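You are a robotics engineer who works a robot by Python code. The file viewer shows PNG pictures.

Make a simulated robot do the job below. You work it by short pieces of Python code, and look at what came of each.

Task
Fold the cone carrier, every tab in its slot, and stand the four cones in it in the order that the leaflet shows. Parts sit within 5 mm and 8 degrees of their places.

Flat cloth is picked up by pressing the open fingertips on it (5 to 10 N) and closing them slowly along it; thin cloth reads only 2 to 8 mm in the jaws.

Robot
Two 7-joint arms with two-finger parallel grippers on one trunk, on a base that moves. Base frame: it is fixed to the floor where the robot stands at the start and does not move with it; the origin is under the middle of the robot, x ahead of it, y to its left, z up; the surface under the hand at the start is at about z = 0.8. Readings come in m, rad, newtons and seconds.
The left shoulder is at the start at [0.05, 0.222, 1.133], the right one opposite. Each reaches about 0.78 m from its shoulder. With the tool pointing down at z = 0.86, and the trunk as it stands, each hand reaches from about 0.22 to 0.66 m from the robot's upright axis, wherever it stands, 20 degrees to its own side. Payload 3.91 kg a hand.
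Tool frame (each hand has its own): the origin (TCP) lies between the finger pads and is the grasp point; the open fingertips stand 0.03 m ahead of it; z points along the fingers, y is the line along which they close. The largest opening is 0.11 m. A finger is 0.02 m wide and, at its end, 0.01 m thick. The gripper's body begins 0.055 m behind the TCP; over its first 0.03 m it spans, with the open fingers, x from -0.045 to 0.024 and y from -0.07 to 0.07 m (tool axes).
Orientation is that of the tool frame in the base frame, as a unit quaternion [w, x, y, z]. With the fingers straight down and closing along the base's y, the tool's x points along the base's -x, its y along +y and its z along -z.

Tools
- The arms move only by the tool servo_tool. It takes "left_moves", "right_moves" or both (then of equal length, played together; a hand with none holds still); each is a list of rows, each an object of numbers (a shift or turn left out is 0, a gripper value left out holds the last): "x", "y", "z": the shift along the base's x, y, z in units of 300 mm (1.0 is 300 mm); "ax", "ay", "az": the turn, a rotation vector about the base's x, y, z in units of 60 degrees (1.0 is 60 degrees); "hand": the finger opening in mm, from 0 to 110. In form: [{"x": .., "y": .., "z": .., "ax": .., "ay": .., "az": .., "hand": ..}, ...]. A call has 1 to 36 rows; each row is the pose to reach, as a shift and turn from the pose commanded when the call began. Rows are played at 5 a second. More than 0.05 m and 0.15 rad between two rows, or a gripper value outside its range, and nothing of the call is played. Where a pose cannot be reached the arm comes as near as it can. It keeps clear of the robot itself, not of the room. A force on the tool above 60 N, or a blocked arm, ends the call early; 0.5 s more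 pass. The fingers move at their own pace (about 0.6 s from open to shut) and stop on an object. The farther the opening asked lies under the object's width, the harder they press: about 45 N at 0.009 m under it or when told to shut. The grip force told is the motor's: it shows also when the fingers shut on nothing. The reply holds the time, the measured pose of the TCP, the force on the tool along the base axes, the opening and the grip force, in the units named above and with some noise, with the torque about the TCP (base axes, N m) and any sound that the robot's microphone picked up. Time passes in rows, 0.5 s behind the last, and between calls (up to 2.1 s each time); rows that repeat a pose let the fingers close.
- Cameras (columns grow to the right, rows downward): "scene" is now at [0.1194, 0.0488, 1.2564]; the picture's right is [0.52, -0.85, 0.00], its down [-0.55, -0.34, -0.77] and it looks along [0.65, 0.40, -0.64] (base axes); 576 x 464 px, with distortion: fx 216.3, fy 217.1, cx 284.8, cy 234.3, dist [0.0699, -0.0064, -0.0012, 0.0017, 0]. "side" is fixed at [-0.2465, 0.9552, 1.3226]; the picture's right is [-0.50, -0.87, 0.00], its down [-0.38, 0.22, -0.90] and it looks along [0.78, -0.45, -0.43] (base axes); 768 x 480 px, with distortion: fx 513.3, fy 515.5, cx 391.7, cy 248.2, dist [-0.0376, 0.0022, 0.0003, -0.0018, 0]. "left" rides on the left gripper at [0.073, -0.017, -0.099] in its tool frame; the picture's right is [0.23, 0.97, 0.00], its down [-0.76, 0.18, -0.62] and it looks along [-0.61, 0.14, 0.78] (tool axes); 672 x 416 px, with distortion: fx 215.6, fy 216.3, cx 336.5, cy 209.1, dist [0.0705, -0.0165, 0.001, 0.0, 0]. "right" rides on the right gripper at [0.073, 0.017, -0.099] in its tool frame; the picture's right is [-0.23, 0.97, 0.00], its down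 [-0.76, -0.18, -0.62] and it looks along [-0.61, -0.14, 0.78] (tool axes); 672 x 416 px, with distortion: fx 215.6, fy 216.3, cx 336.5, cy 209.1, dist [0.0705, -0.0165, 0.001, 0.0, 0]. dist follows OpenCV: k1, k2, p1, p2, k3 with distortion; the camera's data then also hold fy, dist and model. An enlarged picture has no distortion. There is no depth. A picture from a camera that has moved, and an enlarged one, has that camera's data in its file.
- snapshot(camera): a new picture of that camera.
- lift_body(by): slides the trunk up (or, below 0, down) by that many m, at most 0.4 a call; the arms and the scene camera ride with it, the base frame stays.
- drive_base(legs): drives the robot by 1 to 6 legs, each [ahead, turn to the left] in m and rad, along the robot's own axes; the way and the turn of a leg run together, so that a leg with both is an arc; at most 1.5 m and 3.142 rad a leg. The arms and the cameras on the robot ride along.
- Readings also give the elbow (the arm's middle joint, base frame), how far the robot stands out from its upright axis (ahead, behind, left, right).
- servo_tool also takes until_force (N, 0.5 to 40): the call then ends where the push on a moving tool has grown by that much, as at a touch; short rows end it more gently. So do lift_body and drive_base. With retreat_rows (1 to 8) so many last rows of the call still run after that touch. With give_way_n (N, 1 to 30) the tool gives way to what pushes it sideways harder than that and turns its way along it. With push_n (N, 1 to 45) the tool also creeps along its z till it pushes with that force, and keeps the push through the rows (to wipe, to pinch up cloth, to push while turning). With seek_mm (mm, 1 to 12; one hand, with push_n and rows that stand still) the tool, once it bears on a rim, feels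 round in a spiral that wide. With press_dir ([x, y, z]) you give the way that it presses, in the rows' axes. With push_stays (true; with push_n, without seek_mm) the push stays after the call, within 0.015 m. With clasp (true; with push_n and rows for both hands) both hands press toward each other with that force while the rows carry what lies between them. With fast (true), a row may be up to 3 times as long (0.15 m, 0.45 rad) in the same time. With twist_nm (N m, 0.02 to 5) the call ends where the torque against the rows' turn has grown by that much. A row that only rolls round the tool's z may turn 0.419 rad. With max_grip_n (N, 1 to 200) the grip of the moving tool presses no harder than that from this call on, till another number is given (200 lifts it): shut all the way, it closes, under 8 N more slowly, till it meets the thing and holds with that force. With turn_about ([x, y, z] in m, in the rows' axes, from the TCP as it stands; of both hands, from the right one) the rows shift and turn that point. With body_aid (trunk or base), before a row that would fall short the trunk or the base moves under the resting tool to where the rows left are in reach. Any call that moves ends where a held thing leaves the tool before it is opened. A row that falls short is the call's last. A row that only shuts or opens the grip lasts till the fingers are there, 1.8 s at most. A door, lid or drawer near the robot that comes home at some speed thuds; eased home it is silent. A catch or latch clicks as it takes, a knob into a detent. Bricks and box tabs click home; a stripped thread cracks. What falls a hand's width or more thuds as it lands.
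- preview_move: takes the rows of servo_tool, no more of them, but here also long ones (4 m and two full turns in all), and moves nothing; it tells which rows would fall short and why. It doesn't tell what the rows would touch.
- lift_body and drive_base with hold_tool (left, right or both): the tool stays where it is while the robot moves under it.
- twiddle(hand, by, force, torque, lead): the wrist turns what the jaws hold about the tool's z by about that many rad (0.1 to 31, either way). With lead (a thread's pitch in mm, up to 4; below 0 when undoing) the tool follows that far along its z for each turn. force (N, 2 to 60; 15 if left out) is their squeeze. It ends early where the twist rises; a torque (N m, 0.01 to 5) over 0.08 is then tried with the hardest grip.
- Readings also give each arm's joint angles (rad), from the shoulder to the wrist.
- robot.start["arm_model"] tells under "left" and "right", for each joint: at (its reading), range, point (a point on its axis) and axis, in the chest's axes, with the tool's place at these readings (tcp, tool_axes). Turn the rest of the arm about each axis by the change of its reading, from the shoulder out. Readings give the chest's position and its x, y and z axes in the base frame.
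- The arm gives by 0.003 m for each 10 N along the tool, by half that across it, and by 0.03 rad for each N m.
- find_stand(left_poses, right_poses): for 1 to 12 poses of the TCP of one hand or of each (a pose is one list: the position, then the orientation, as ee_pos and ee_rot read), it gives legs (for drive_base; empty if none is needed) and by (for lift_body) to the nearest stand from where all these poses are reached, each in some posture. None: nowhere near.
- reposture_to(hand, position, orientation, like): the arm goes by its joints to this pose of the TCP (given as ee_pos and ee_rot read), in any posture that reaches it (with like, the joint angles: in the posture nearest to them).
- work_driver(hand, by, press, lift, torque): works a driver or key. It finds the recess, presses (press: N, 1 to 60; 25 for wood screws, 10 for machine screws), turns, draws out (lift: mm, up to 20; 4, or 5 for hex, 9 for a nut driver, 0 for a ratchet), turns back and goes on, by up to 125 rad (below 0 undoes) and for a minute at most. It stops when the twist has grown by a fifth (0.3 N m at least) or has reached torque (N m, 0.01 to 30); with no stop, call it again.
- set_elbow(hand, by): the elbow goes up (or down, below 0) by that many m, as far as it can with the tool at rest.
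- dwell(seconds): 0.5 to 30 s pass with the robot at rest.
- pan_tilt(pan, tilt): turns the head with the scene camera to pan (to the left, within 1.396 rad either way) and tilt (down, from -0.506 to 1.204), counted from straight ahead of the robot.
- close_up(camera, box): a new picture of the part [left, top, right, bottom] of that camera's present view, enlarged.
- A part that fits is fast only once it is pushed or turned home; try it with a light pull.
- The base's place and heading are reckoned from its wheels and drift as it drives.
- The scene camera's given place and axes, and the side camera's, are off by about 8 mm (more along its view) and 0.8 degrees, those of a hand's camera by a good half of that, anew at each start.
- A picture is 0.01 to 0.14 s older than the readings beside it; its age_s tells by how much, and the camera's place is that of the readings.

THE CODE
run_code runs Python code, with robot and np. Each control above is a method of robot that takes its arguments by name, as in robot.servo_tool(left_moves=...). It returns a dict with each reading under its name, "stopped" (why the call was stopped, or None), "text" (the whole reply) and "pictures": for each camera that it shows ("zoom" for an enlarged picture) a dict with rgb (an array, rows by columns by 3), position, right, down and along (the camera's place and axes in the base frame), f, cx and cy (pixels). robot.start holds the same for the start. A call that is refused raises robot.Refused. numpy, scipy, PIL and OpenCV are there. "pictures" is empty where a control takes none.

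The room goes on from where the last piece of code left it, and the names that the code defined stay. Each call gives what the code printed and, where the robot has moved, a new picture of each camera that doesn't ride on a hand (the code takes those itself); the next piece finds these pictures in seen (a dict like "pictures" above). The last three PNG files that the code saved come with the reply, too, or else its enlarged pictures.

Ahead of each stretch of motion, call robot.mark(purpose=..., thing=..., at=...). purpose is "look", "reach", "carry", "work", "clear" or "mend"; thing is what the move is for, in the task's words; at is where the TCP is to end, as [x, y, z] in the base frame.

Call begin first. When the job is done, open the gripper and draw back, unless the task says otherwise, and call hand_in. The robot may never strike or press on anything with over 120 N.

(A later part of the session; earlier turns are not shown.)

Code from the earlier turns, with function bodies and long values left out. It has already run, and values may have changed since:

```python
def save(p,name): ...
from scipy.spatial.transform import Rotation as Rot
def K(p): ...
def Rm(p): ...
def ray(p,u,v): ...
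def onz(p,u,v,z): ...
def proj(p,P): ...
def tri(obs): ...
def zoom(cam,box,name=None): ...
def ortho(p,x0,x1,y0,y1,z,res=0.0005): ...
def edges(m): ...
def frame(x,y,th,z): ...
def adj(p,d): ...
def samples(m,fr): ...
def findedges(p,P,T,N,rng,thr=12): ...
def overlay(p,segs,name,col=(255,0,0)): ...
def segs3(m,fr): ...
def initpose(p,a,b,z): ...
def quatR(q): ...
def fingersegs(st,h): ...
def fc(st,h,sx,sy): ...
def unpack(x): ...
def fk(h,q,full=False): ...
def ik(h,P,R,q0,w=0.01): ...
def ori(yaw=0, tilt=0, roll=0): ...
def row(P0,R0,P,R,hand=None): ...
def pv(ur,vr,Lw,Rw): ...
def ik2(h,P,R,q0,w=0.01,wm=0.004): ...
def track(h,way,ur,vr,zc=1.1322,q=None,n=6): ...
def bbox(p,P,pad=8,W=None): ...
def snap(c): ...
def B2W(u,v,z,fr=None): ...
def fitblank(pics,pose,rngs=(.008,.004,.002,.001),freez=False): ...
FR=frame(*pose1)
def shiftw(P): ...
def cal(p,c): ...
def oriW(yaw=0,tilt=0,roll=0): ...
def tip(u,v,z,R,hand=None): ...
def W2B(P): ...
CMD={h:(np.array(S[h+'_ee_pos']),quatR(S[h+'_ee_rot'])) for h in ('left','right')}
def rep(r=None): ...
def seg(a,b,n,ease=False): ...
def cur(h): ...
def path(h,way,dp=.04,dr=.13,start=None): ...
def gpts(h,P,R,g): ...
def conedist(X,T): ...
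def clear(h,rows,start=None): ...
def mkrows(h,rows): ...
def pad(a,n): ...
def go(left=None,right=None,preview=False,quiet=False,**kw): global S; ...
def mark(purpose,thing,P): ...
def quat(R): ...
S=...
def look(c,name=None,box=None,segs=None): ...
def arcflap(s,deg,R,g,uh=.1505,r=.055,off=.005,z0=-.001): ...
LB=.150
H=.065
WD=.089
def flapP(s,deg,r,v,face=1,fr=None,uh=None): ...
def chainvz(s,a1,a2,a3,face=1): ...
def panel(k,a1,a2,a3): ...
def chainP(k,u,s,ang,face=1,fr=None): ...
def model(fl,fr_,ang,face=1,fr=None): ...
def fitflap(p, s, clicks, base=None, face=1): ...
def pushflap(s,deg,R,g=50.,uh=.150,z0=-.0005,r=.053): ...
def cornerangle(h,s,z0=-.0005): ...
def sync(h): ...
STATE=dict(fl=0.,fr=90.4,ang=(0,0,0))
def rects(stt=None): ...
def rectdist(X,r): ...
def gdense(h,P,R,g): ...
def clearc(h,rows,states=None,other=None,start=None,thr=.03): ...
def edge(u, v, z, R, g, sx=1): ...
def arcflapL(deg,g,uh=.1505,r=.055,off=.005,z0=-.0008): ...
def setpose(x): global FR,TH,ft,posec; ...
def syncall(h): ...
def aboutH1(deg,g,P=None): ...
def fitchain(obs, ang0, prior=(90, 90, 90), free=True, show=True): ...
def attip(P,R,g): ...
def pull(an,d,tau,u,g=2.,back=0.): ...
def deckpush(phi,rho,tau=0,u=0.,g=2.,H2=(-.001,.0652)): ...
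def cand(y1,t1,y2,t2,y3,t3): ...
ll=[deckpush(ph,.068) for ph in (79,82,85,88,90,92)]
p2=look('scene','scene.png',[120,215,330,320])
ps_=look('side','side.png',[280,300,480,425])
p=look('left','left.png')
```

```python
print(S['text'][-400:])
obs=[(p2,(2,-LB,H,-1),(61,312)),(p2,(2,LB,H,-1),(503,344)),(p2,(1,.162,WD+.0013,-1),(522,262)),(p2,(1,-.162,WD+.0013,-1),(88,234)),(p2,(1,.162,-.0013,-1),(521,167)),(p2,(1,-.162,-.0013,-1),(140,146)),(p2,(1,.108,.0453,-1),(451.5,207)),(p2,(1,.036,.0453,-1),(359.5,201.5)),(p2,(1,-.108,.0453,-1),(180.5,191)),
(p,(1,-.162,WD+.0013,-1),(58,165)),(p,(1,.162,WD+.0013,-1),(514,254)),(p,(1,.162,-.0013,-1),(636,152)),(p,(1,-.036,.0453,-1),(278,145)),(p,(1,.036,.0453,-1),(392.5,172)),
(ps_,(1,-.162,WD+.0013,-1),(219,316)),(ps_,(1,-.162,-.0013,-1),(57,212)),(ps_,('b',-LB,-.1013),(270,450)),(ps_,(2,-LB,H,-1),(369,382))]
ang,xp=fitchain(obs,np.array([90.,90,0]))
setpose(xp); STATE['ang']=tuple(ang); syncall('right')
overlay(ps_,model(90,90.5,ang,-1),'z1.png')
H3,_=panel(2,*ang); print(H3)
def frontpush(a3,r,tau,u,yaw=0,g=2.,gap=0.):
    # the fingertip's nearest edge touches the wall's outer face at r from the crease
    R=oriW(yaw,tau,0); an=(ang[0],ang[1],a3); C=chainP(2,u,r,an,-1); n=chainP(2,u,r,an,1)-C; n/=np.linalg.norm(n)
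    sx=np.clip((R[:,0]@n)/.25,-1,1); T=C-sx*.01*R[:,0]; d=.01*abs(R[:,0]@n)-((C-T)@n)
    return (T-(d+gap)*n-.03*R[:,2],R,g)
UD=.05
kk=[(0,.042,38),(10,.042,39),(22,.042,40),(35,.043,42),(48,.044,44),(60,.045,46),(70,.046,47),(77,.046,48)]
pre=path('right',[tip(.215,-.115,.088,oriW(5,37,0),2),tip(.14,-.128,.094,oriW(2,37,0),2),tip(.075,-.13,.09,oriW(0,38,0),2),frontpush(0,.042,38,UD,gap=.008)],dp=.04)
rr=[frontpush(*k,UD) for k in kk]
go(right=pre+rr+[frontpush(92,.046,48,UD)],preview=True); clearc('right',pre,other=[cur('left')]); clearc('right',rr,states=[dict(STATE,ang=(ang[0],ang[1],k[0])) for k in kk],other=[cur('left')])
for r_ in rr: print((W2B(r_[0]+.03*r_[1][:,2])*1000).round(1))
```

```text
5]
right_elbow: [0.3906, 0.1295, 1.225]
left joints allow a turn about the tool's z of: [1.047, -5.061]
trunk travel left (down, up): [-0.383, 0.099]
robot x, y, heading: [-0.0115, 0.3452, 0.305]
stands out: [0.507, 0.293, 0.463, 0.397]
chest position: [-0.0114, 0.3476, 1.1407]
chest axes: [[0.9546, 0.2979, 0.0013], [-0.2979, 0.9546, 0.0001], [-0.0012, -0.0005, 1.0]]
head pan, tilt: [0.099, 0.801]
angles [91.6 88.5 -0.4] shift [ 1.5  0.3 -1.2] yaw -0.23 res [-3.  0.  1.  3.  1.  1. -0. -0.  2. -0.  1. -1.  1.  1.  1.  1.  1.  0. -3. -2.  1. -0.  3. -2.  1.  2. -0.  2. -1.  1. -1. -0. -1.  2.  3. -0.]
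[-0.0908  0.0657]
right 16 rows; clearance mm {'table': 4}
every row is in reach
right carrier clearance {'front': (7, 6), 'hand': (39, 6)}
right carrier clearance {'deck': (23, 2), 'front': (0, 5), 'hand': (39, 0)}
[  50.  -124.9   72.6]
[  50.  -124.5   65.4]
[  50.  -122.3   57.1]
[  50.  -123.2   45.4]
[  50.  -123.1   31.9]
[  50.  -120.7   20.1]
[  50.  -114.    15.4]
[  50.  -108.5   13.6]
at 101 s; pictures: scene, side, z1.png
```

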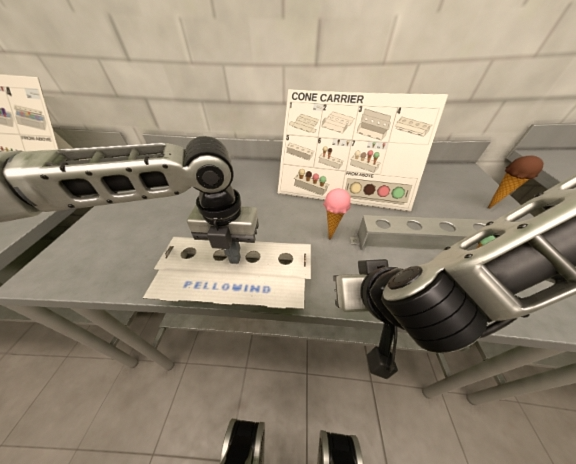

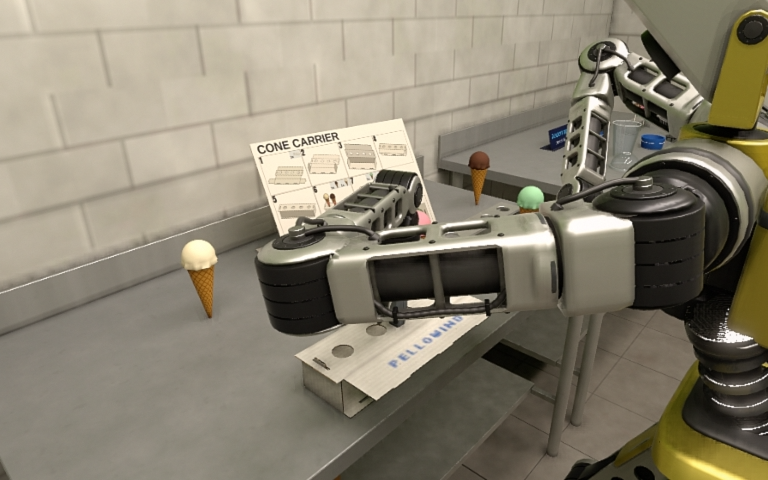

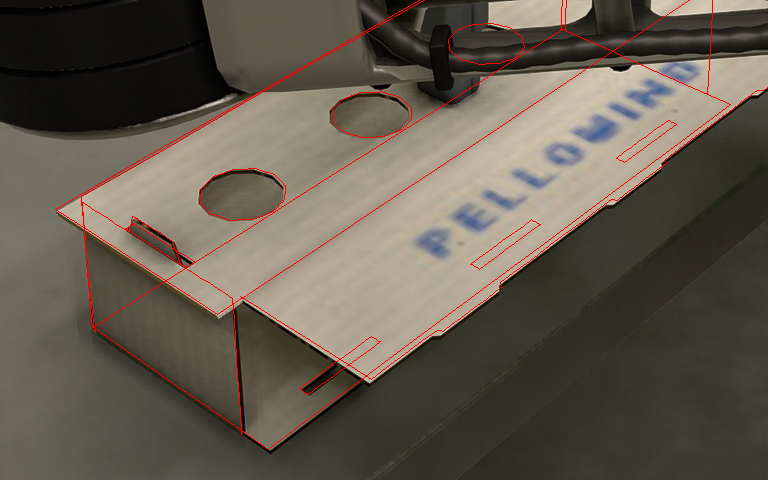

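```python
kk=[(0,.042,38),(10,.042,39),(22,.041,40),(35,.040,41),(48,.039,43),(60,.039,45),(69,.040,46),(74,.040,47)]
rr=[frontpush(*k,UD) for k in kk]
mark('reach','front wall of the cone carrier',pre[-1][0]); go(right=pre,quiet=True)
mark('work','fold down the front wall of the cone carrier',frontpush(90,.040,47,UD)[0]); go(right=rr)
ps_=look('side','side.png',[280,320,440,425])
p=look('right','right.png')
```

```text
t 104.4 stopped None
  left tip [ -0.6 -57.2  66.9] z [ 0.003  0.006 -1.   ] F(u,v,z) [-2.6  0.2 14.2] M [ 0.04  0.01 -0.06] gap 0.0 gf 7.4 q [ 1.36  0.72 -1.51  1.92  1.4  -1.56 -1.93]
  right tip [  48.9 -110.1   21.1] z [ 0.734  0.006 -0.68 ] F(u,v,z) [-0.6 -2.   3.2] M [0.03 0.   0.04] gap 0.2 gf 35.2 q [ 1.53 -0.3  -2.15  1.85 -2.42  1.6  -0.76]
  > right joints allow a turn about the tool's z of: [4.189, -2.269]
at 105 s; pictures: scene, side, side.png, right.png
```

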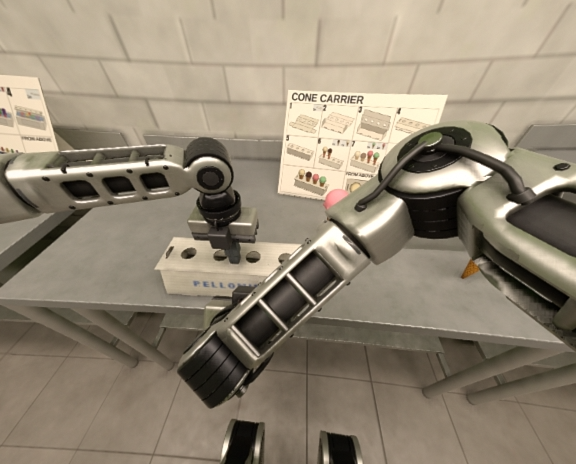

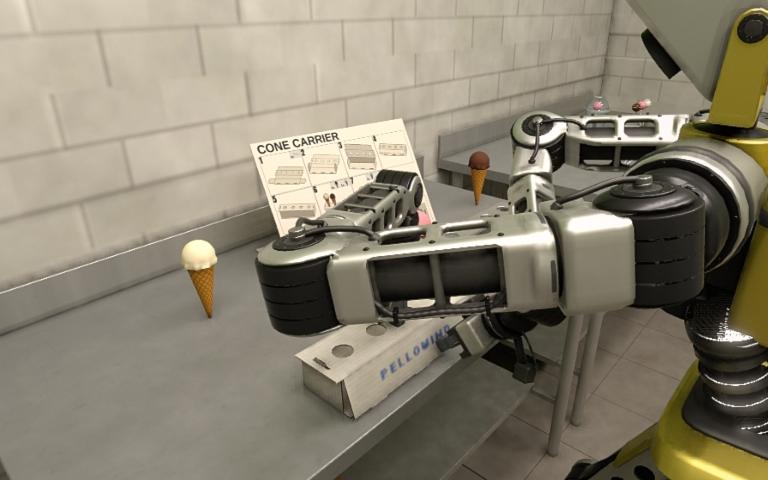

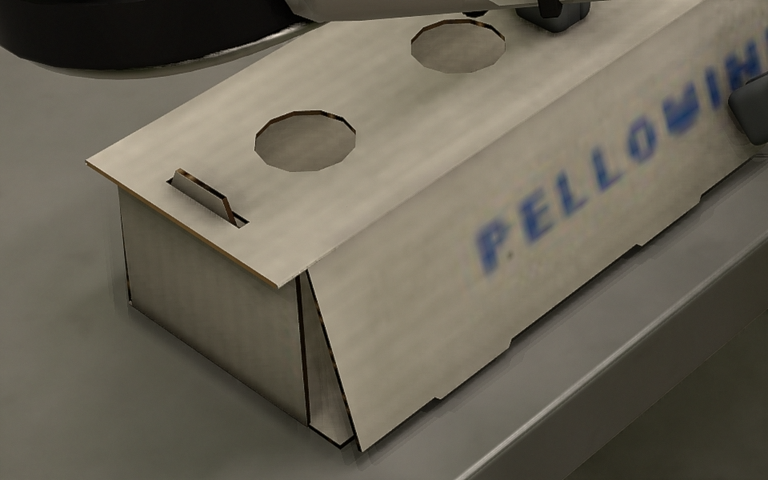

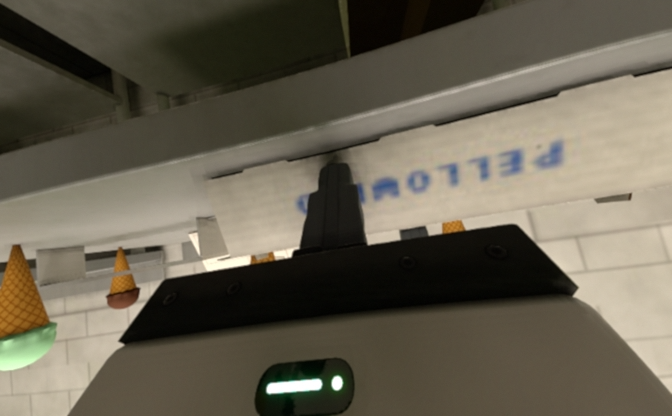

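```python
rr=[frontpush(a,.040,47,UD) for a in (78,82,86,89,92,95)]
go(right=rr,until_force=6)
ps_=look('side','side.png',[300,350,400,425])
p=look('right','right.png',[190,110,420,250])
```

```text
t 105.9 stopped stopped in row 4 (right hand): the force on the tool changed by as much as was asked; the commanded pose now lies on the row's line, as far along as the tool got
  left tip [  0.1 -57.5  65.1] z [ 0.003  0.006 -1.   ] F(u,v,z) [-1.9 -0.4 15.9] M [0.   0.04 0.04] gap 0.0 gf 7.4 q [ 1.37  0.72 -1.52  1.91  1.4  -1.55 -1.93]
  right tip [  50.3 -106.5   21. ] z [ 0.734  0.004 -0.68 ] F(u,v,z) [ 0.4 -2.3  1.3] M [-0.01 -0.02  0.  ] gap 0.2 gf 34.8 q [ 1.54 -0.3  -2.15  1.84 -2.42  1.59 -0.78]
  > right joints allow a turn about the tool's z of: [4.189, -2.269]
  > stopped in row 4 (right hand): the force on the tool changed by as much as was asked; the commanded pose now lies on the row's line, as far along as the tool got
at 106 s; pictures: scene, side, side.png, right.png
```

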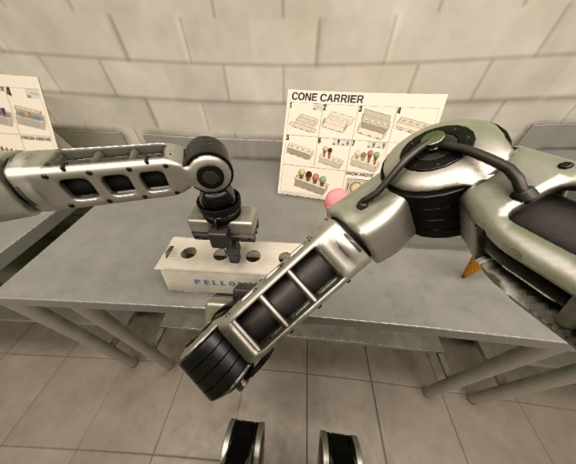

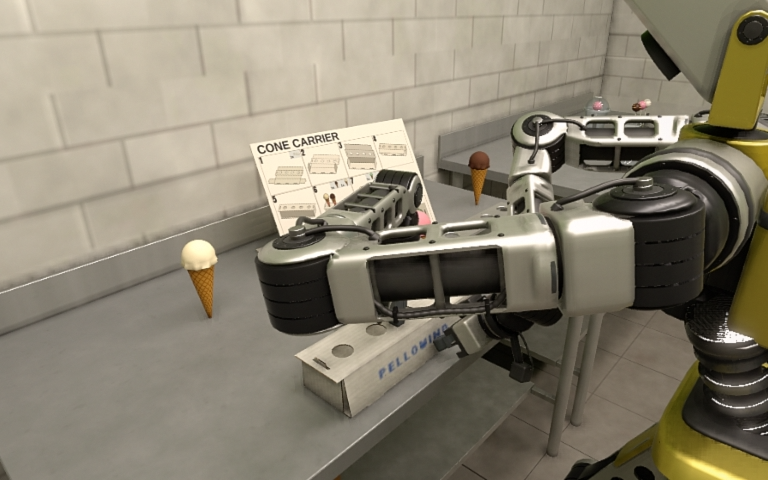

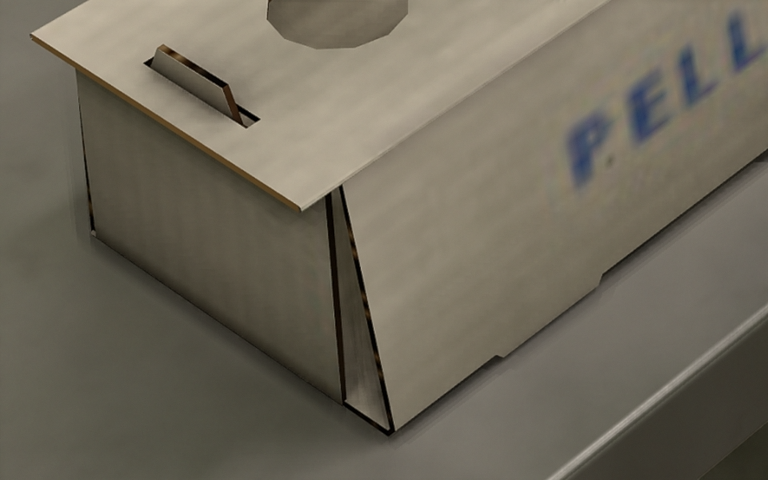

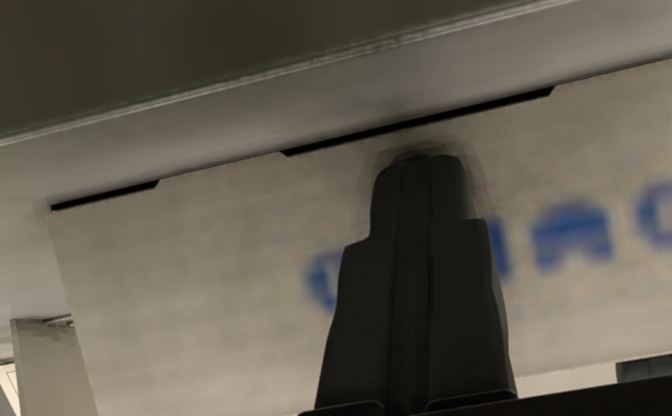

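```python
Rl=quatR(S['left_ee_rot']); piv=.03*Rl[:,2]+.01*Rl[:,0]
rows=[]
for d in (-3,-6,-9,-10,-10,-10):
    rv=FR[1]*d/60; rows.append(dict(ax=float(rv[0]),ay=float(rv[1]),az=0.))
mark('work','hold the deck of the cone carrier lightly',S['left_ee_pos'])
S=robot.servo_tool(left_moves=rows,turn_about=[float(v) for v in piv],push_n=6,press_dir=[0,0,-1],push_stays=True); syncall('left'); rep()
ps_=look('side','side.png',[300,350,400,425])
```

```text
t 107.2 stopped None
  left tip [  0.5 -56.7  68.6] z [-0.169  0.    -0.986] F(u,v,z) [1.5 1.8 5.2] M [ 0.07 -0.02 -0.04] gap 0.0 gf 7.8 q [ 1.37  0.66 -1.5   1.75  1.56 -1.63 -2.04]
  right tip [  50.3 -106.    20.9] z [ 0.732  0.003 -0.681] F(u,v,z) [ 0.4 -2.7  0.4] M [-0.02  0.01  0.  ] gap 0.2 gf 35.0 q [ 1.54 -0.3  -2.15  1.84 -2.41  1.59 -0.78]
  > left joints allow a turn about the tool's z of: [0.873, -5.061]
at 107 s; pictures: scene, side, side.png
```

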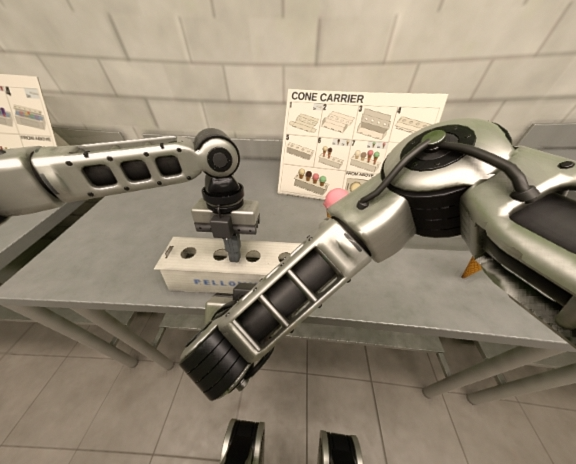

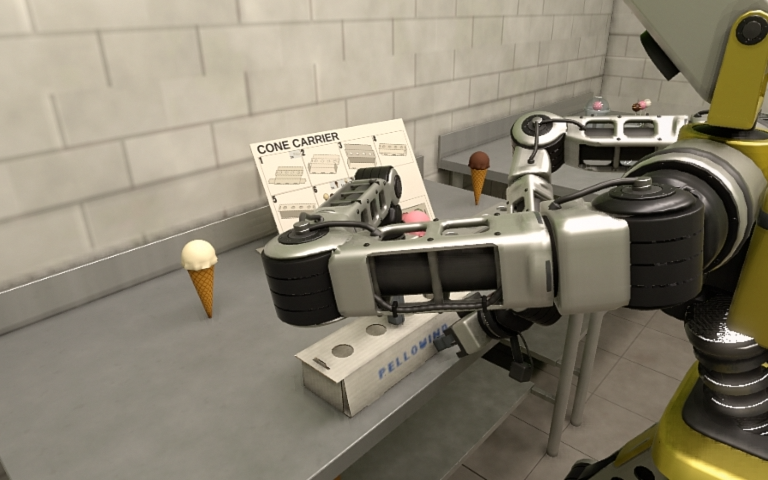

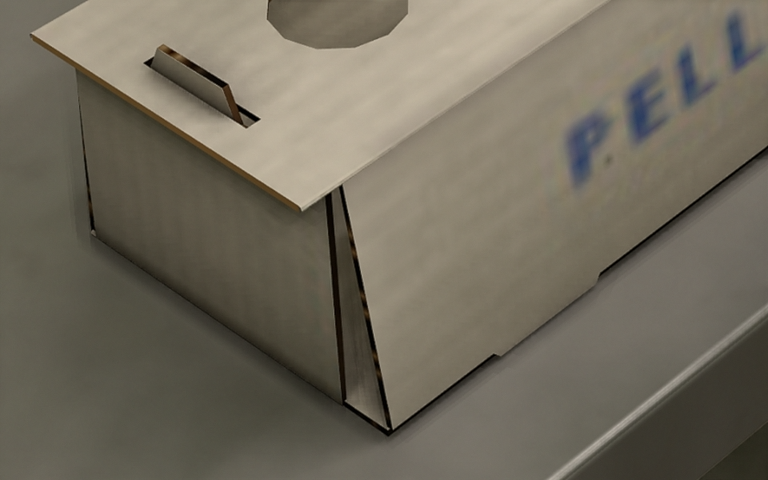

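```python
syncall('right'); c=cur('right')
def sh(c,du=0,dv=0,dz=0): return (c[0]+du*FR[1]+dv*FR[2]+[0,0,dz],c[1],c[2])
rr=[sh(c,0,.0008,.001),sh(c,0,.0012,.0025),sh(c,0,.0016,.004),sh(c,0,.002,.005)]
mark('work','lift the front wall tabs over the base edge',rr[-1][0]); go(right=rr)
ps_=look('side','side.png',[300,350,400,425])
p=look('right','right.png',[190,110,420,250])
```

```text
t 108.2 stopped None
  left tip [  0.4 -56.5  68.6] z [-0.171  0.    -0.985] F(u,v,z) [1.4 2.5 6.2] M [ 0.1  -0.03  0.01] gap 0.0 gf 7.6 q [ 1.37  0.66 -1.5   1.75  1.56 -1.63 -2.04]
  right tip [  51.4 -104.4   23.4] z [ 0.728 -0.    -0.685] F(u,v,z) [ 1.  -2.6 -1. ] M [-0.1  -0.02 -0.05] gap 0.2 gf 34.6 q [ 1.55 -0.29 -2.14  1.85 -2.4   1.59 -0.78]
  > right joints allow a turn about the tool's z of: [4.189, -2.269]
at 108 s; pictures: scene, side, side.png, right.png
```

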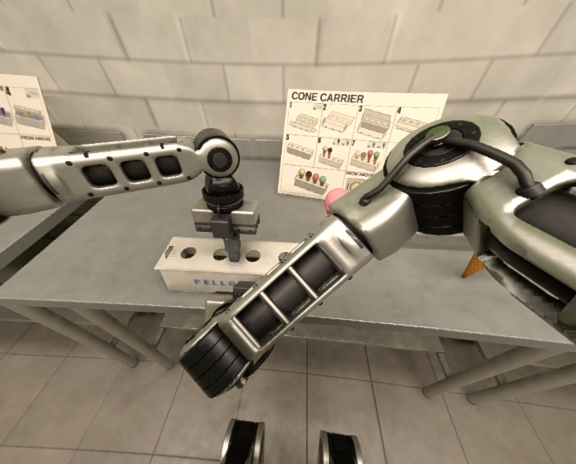

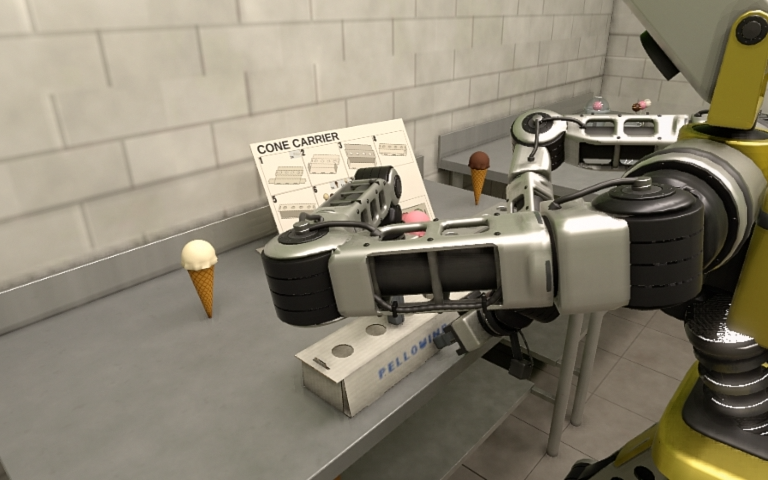

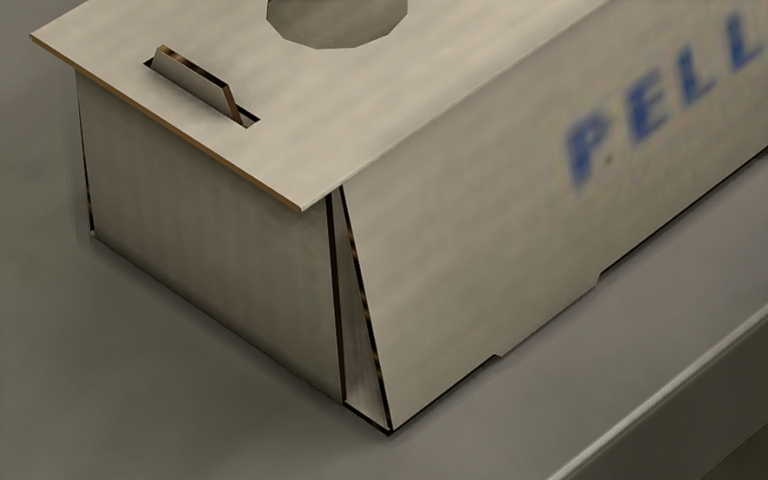

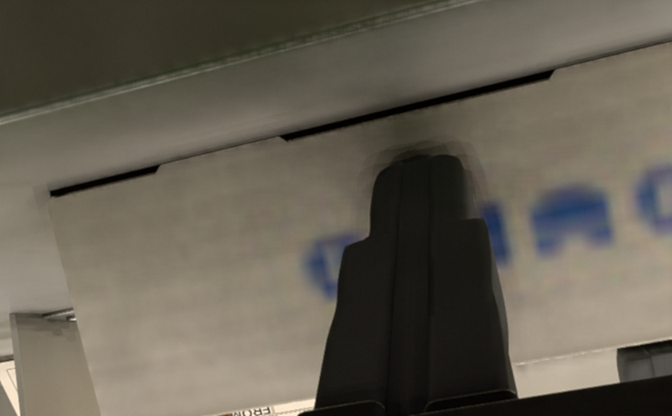

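```python
syncall('right'); RK=oriW(8,45,0)
rr=path('right',[tip(.052,-.113,.026,oriW(0,46,0),2),tip(.056,-.124,.040,oriW(0,45,0),2),tip(.075,-.122,.068,oriW(3,44,0),2),tip(.105,-.102,.088,oriW(6,44,0),2),edge(.122,-.080,.077,RK,2),edge(.124,-.078,.0685,RK,2)],dp=.04)
ok=go(right=rr,preview=True); clearc('right',rr,states=[dict(STATE,ang=(91.6,88.5,45))]*len(rr),other=[cur('left')])
if ok:
    mark('mend','hold the deck of the cone carrier',rr[-1][0]); go(right=rr,quiet=True)
    go(right=[cur('right')]*4,push_n=6,press_dir=[0,0,-1],push_stays=True)
    ps_=look('side','side.png',[280,300,480,425])
    p=look('left','left.png',[150,20,520,250],model(90,90.5,(91.6,88.5,45),-1))
```

```text
right 7 rows; clearance mm {'pink': 141, 'table': 17}
every row is in reach
right carrier clearance {'flapR': (14, 6), 'tabR': (17, 6), 'deck': (2, 6), 'front': (0, 0), 'hand': (21, 6)}
t 111.0 stopped None
  left tip [  0.3 -56.8  68.5] z [-0.17  -0.002 -0.986] F(u,v,z) [0.6 2.5 5.4] M [ 0.1  -0.04 -0.02] gap 0.0 gf 7.5 q [ 1.37  0.66 -1.5   1.75  1.56 -1.63 -2.04]
  right tip [121.3 -69.5  71.7] z [ 0.705  0.099 -0.702] F(u,v,z) [ 0.5 -1.4  7.1] M [ 0.08 -0.01  0.02] gap 0.2 gf 34.9 q [ 1.74  0.06 -2.13  2.15 -2.47  1.42 -0.94]
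  > right joints allow a turn about the tool's z of: [4.538, -1.92]
at 111 s; pictures: scene, side, side.png, left.png
```

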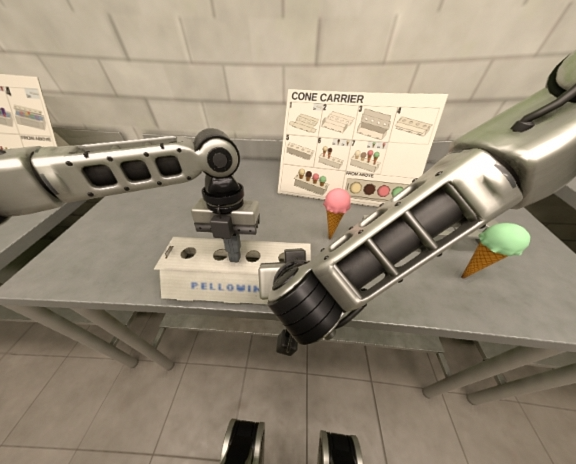

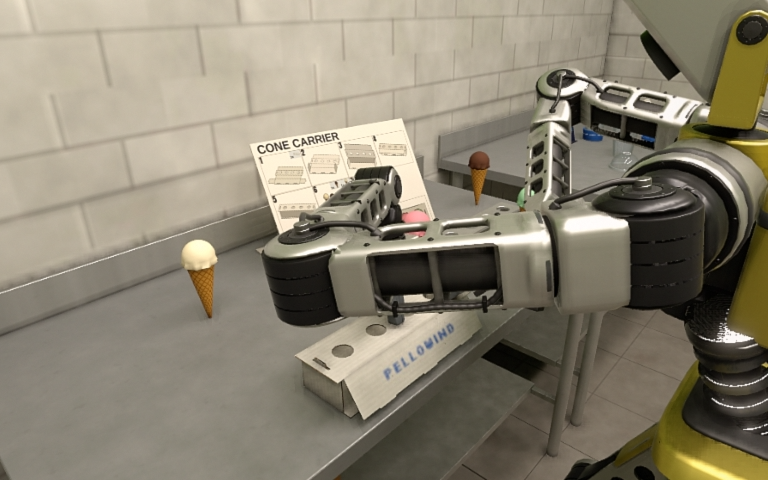

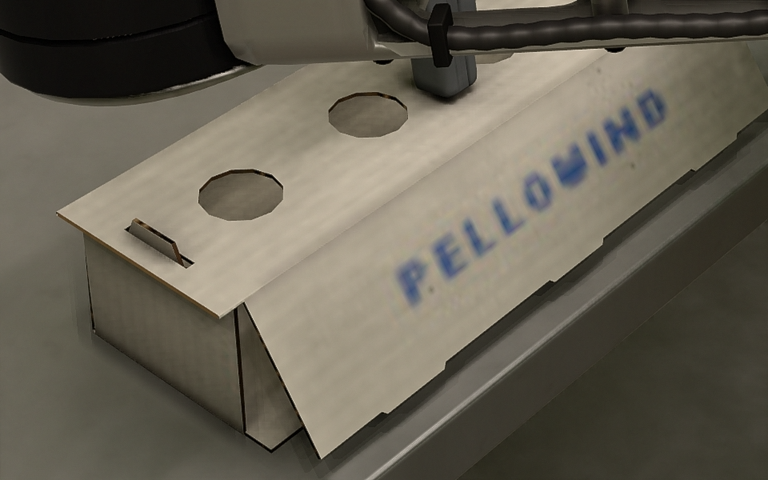

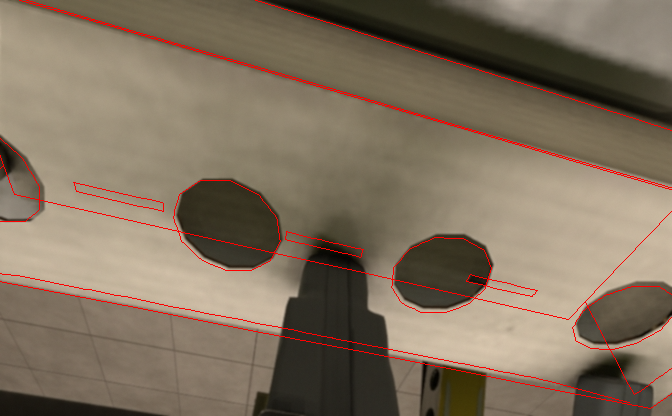

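```python
syncall('left'); CMD['left']=(CMD['left'][0]-[0,0,.002],CMD['left'][1])
Rp=oriW(0,-3,180); VC=-.0463
ll=[tip(0,-.055,.076,oriW(0,-7,180),30),tip(0,-.049,.078,Rp,62),tip(0,VC,.074,Rp,62)]
ll2=[tip(0,VC,.064,Rp,62),tip(0,VC,.055,Rp,62),tip(0,VC,.052,Rp,62)]
go(left=ll+ll2,preview=True); clearc('left',ll+ll2,other=[(np.array(S['right_ee_pos']),quatR(S['right_ee_rot']),2)],thr=0)
mark('mend','deck of the cone carrier',ll2[-1][0]); go(left=ll,max_grip_n=18)
p=look('left','left.png',[200,60,480,240],model(90,90.5,(91.6,88.5,45),-1)+fingersegs(S,'left'))
```

```text
left 6 rows; clearance mm {'pink': 141, 'table': 51}
every row is in reach
left carrier clearance {'deck': (0, 5), 'hand': (16, 1)}
t 112.0 stopped None
  left tip [  0.7 -48.9  71.8] z [-0.06   0.003 -0.998] F(u,v,z) [ 0.1 -0.3  0.5] M [0.03 0.02 0.  ] gap 62.4 gf 0.2 q [ 1.38  0.69 -1.5   1.82  1.47 -1.59 -2.  ]
  right tip [121.2 -69.5  71.7] z [ 0.703  0.099 -0.704] F(u,v,z) [-0.  -0.7  7.2] M [0.09 0.   0.01] gap 0.2 gf 34.9 q [ 1.74  0.06 -2.13  2.15 -2.47  1.42 -0.94]
  > left joints allow a turn about the tool's z of: [0.873, -5.061]
at 112 s; pictures: scene, side, left.png
```

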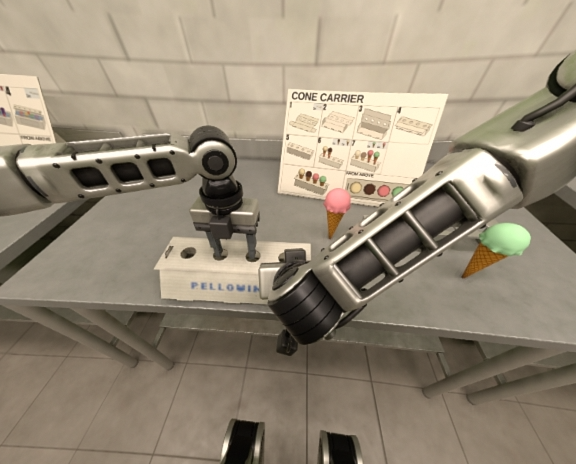

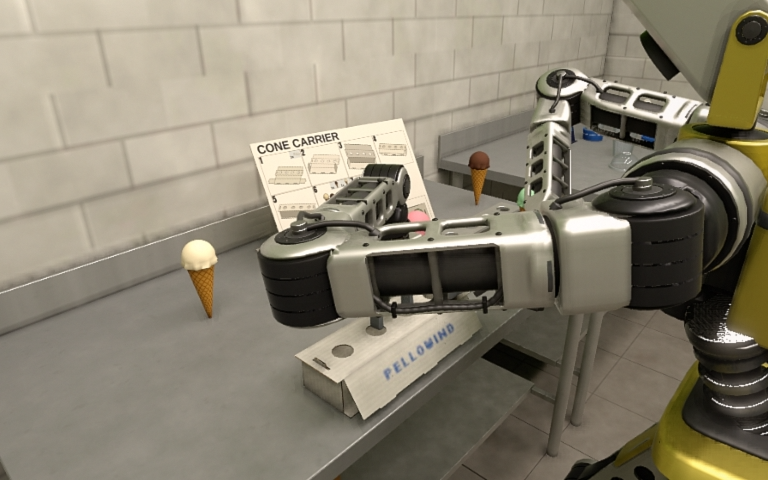

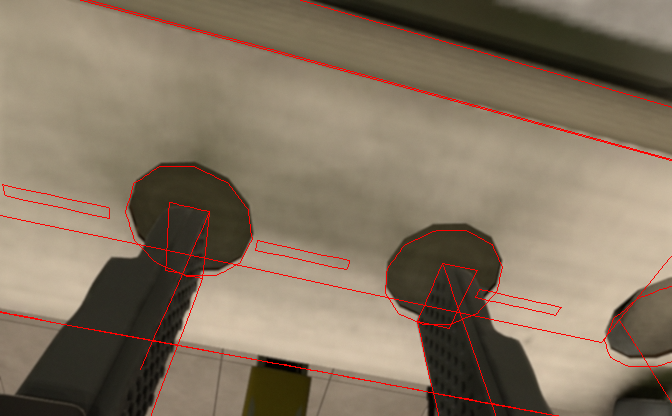

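```python
syncall('left')
ll2=[tip(.0003,VC,.069,Rp,62),tip(.0003,VC,.060,Rp,62),tip(.0003,VC-.0005,.053,Rp,62),tip(.0003,VC-.0005,.052,Rp,62)]
go(left=ll2)
c=cur('left'); go(left=[(c[0],c[1],20.)]*2,max_grip_n=20)
p=look('left','left.png',[200,60,480,240])
ps_=look('side','side.png',[280,300,480,425])
```

```text
t 113.3 stopped None
  left tip [ -0.7 -47.2  52.3] z [-0.052  0.004 -0.999] F(u,v,z) [ 0.5 -0.1  0.4] M [0.   0.   0.03] gap 62.4 gf 0.1 q [ 1.35  0.68 -1.52  1.8   1.43 -1.56 -2.01]
  right tip [121.2 -69.4  71.7] z [ 0.705  0.099 -0.702] F(u,v,z) [ 0.5 -0.1  6.9] M [ 0.08  0.01 -0.01] gap 0.2 gf 34.2 q [ 1.74  0.06 -2.13  2.15 -2.47  1.43 -0.93]
  > left joints allow a turn about the tool's z of: [0.873, -5.061]
t 114.7 stopped None
  left tip [ -0.2 -47.   52.7] z [-0.054  0.004 -0.999] F(u,v,z) [1.7 1.  1. ] M [ 0.08 -0.01  0.24] gap 44.6 gf 16.3 q [ 1.35  0.68 -1.51  1.8   1.43 -1.56 -2.01]
  right tip [120.8 -69.5  71.7] z [ 0.705  0.1   -0.702] F(u,v,z) [ 0.8 -1.6  7. ] M [0.08 0.02 0.01] gap 0.2 gf 35.0 q [ 1.74  0.06 -2.13  2.15 -2.47  1.43 -0.93]
  > left joints allow a turn about the tool's z of: [0.873, -5.061]
at 115 s; pictures: scene, side, left.png, side.png
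```

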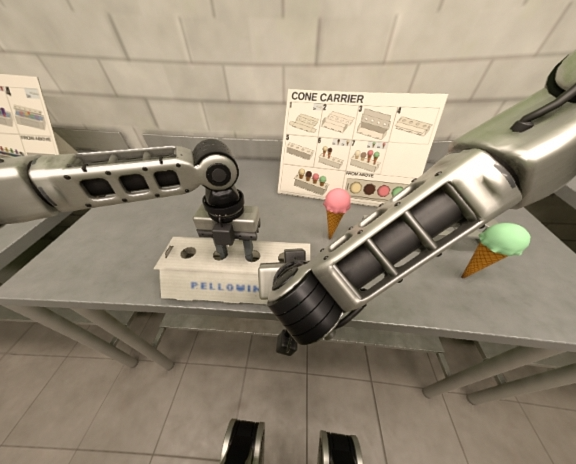

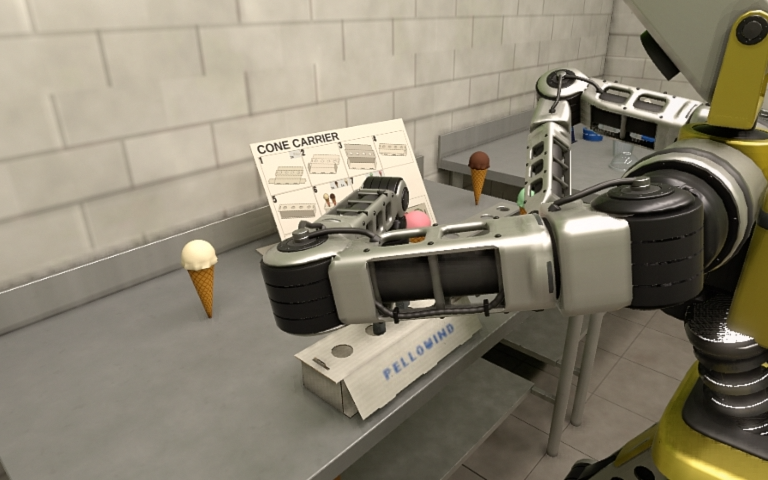

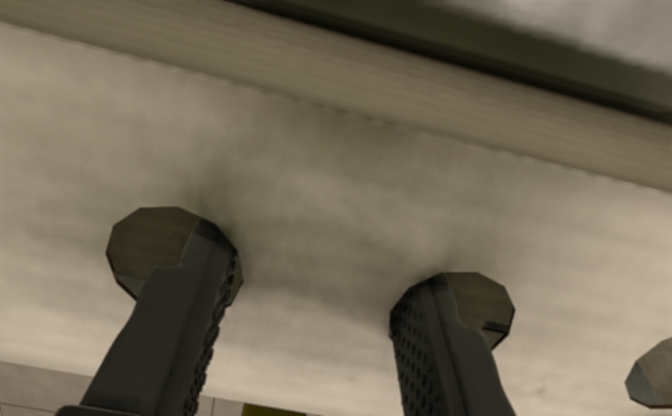

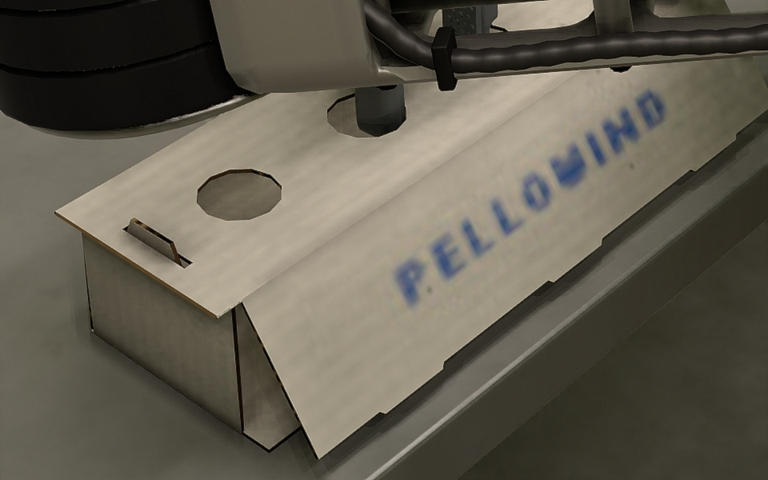

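```python
syncall('left'); syncall('right'); CMD['right']=(CMD['right'][0]-[0,0,.002],CMD['right'][1]); GD=cur('left')
def aboutH2(deg,dz=0.):
    Rr=Rot.from_rotvec(FR[1]*np.radians(deg)).as_matrix(); o=B2W(0,-.001,.0652)
    return (o+Rr@(GD[0]-o)+[0,0,dz],Rr@GD[1],20.)
ang=np.array([91.,86.,50.]); UD=.025
pre=path('right',[tip(.115,-.082,.086,oriW(7,45,0),2),tip(.085,-.115,.083,oriW(4,44,0),2),tip(.05,-.130,.062,oriW(1,44,0),2),frontpush(50,.040,44,UD,gap=.007)],dp=.04)
rr=[frontpush(a,.040,t,UD) for a,t in ((52,44),(61,45),(70,46),(77,47),(81,47))]
ll=[aboutH2(d) for d in (0,0,-1,-2,-3)]
ok=go(left=ll,right=pre+rr,preview=True); clearc('right',pre,states=[dict(STATE,ang=(91,86,52))]*len(pre),other=ll)
if ok:
    mark('work','fold down the front wall of the cone carrier',frontpush(93,.040,47,UD)[0]); go(left=ll,right=pre+rr)
    ps_=look('side','side.png',[300,350,400,425])
    p=look('right','right.png',[190,110,520,250])
```

```text
left 11 rows; clearance mm {'pink': 139, 'table': 52}
right 11 rows; clearance mm {'pink': 145, 'table': 16}
every row is in reach
right carrier clearance {'flapR': (26, 0), 'deck': (7, 0), 'front': (7, 0), 'hand': (30, 0)}
t 117.1 stopped None
  left tip [ -0.7 -46.1  54.4] z [-0.099  0.001 -0.995] F(u,v,z) [-0.5  2.4 -1. ] M [0.15 0.04 0.06] gap 44.8 gf 16.7 q [ 1.35  0.67 -1.51  1.76  1.47 -1.58 -2.04]
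  right tip [  25.3 -108.1   24.8] z [ 0.727 -0.001 -0.687] F(u,v,z) [ 0.1 -2.   0.3] M [ 0.02 -0.01 -0.03] gap 0.2 gf 34.3 q [ 1.49 -0.34 -2.09  1.76 -2.41  1.62 -0.84]
  > left joints allow a turn about the tool's z of: [0.873, -5.061]
  > right joints allow a turn about the tool's z of: [4.189, -2.269]
at 117 s; pictures: scene, side, side.png, right.png
```

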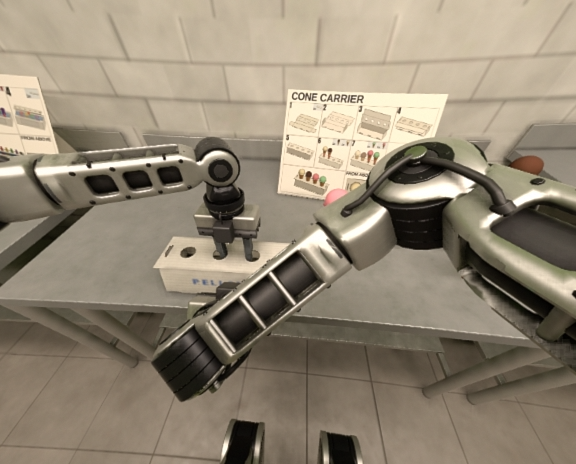

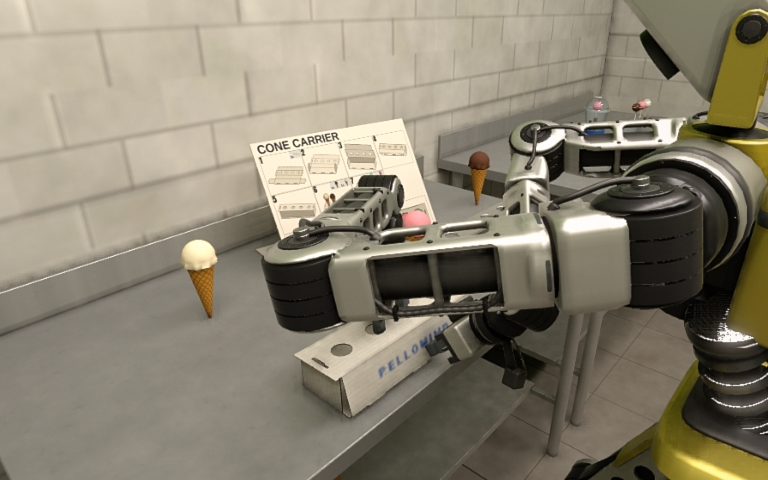

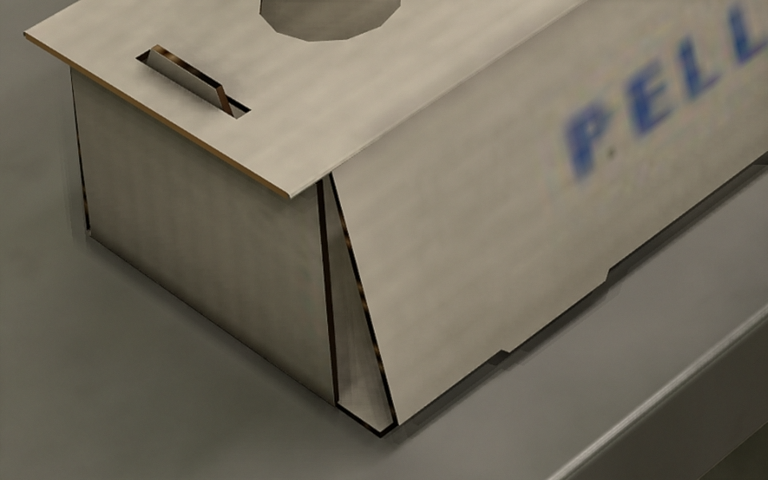

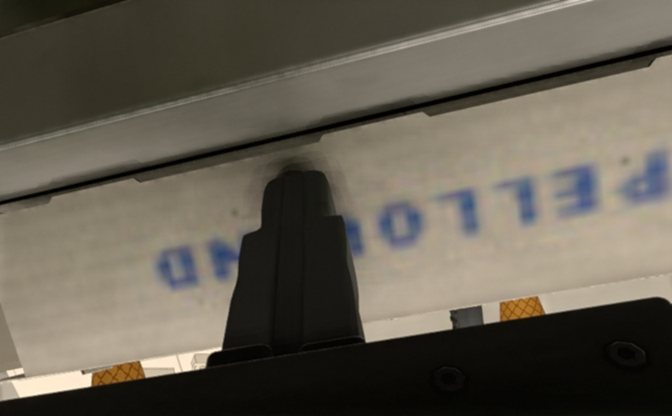

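```python
sync('right'); c=cur('right')
rr=[sh(c,0,dv,dz) for dv,dz in ((.003,0),(.006,-.0003),(.009,-.0005),(.0115,-.0005),(.0135,-.0005),(.015,-.0005))]
go(right=rr,until_force=4)
ps_=look('side','side.png',[300,350,400,425])
p=look('right','right.png',[190,110,520,250])
```

```text
t 119.1 stopped stopped in row 6 (right hand): the force on the tool changed by as much as was asked; the commanded pose now lies on the row's line, as far along as the tool got
  left tip [ -0.9 -45.   53.5] z [-0.091  0.002 -0.996] F(u,v,z) [1.  1.2 0.1] M [0.1  0.05 0.09] gap 44.8 gf 16.5 q [ 1.35  0.67 -1.51  1.76  1.47 -1.57 -2.03]
  right tip [ 25.4 -94.4  24.1] z [ 0.727 -0.001 -0.687] F(u,v,z) [-0.5 -1.7  0.5] M [-0.01 -0.01 -0.01] gap 0.2 gf 34.7 q [ 1.5  -0.33 -2.1   1.73 -2.41  1.58 -0.87]
  > right joints allow a turn about the tool's z of: [4.189, -2.094]
  > stopped in row 6 (right hand): the force on the tool changed by as much as was asked; the commanded pose now lies on the row's line, as far along as the tool got
at 119 s; pictures: scene, side, side.png, right.png
```

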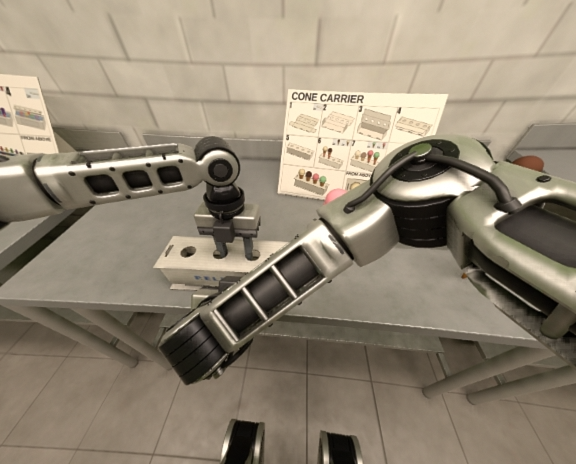

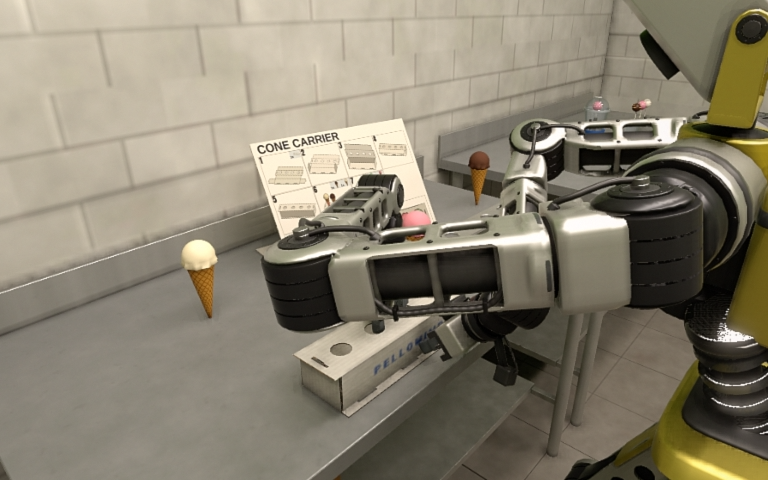

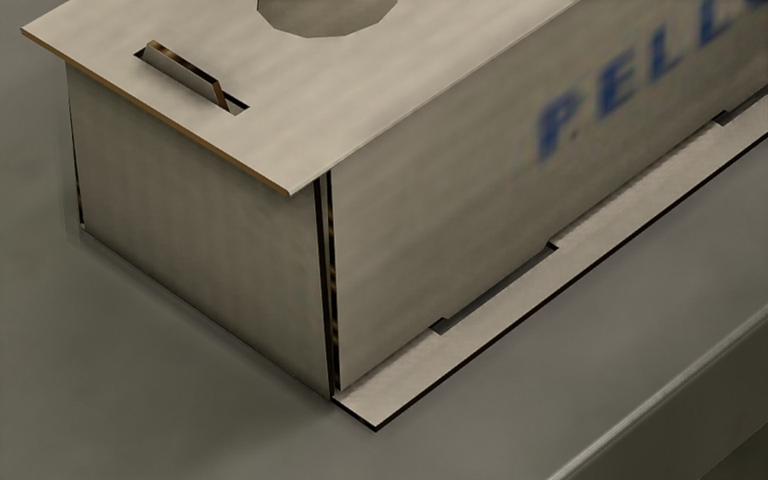

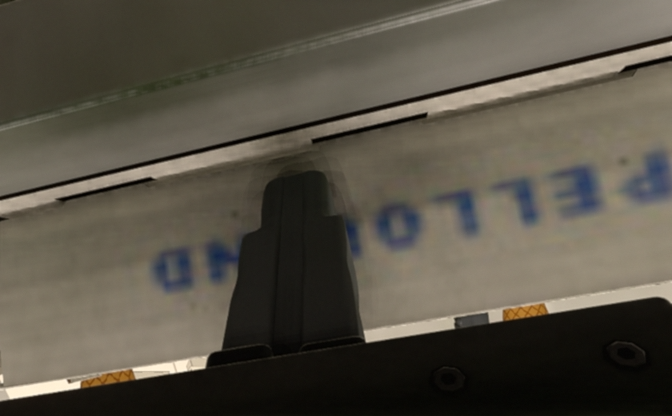

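```python
sync('right'); c=cur('right')
ll=[sh(aboutH2(d,dz),0,.0008,0) for d,dz in ((-2,0),(-1,0),(0,0),(.4,-.0015),(.6,-.003))]
rr=[sh(c,0,0,dz) for dz in (-.0013,-.0026,-.004,-.004,-.004)]
mark('work','press the front wall tabs into their slots',ll[-1][0]); go(left=ll,right=rr)
ps_=look('side','side.png',[300,350,400,425])
p=look('right','right.png',[190,110,520,250])
```

```text
t 120.6 stopped None
  left tip [  0.2 -42.2  52.4] z [-0.028  0.    -1.   ] F(u,v,z) [1.6 3.2 8.1] M [-0.1  -0.01 -0.04] gap 44.7 gf 17.6 q [ 1.34  0.69 -1.51  1.81  1.41 -1.54 -2.  ]
  right tip [ 26.7 -94.7  19.6] z [ 0.728  0.001 -0.685] F(u,v,z) [-0.  -1.5 -0.2] M [ 0.01 -0.01  0.04] gap 0.2 gf 34.3 q [ 1.49 -0.33 -2.11  1.73 -2.42  1.58 -0.86]
  > left joints allow a turn about the tool's z of: [0.873, -5.061]
  > right joints allow a turn about the tool's z of: [4.189, -2.094]
  > heard: click, click, click
at 121 s; pictures: scene, side, side.png, right.png
```

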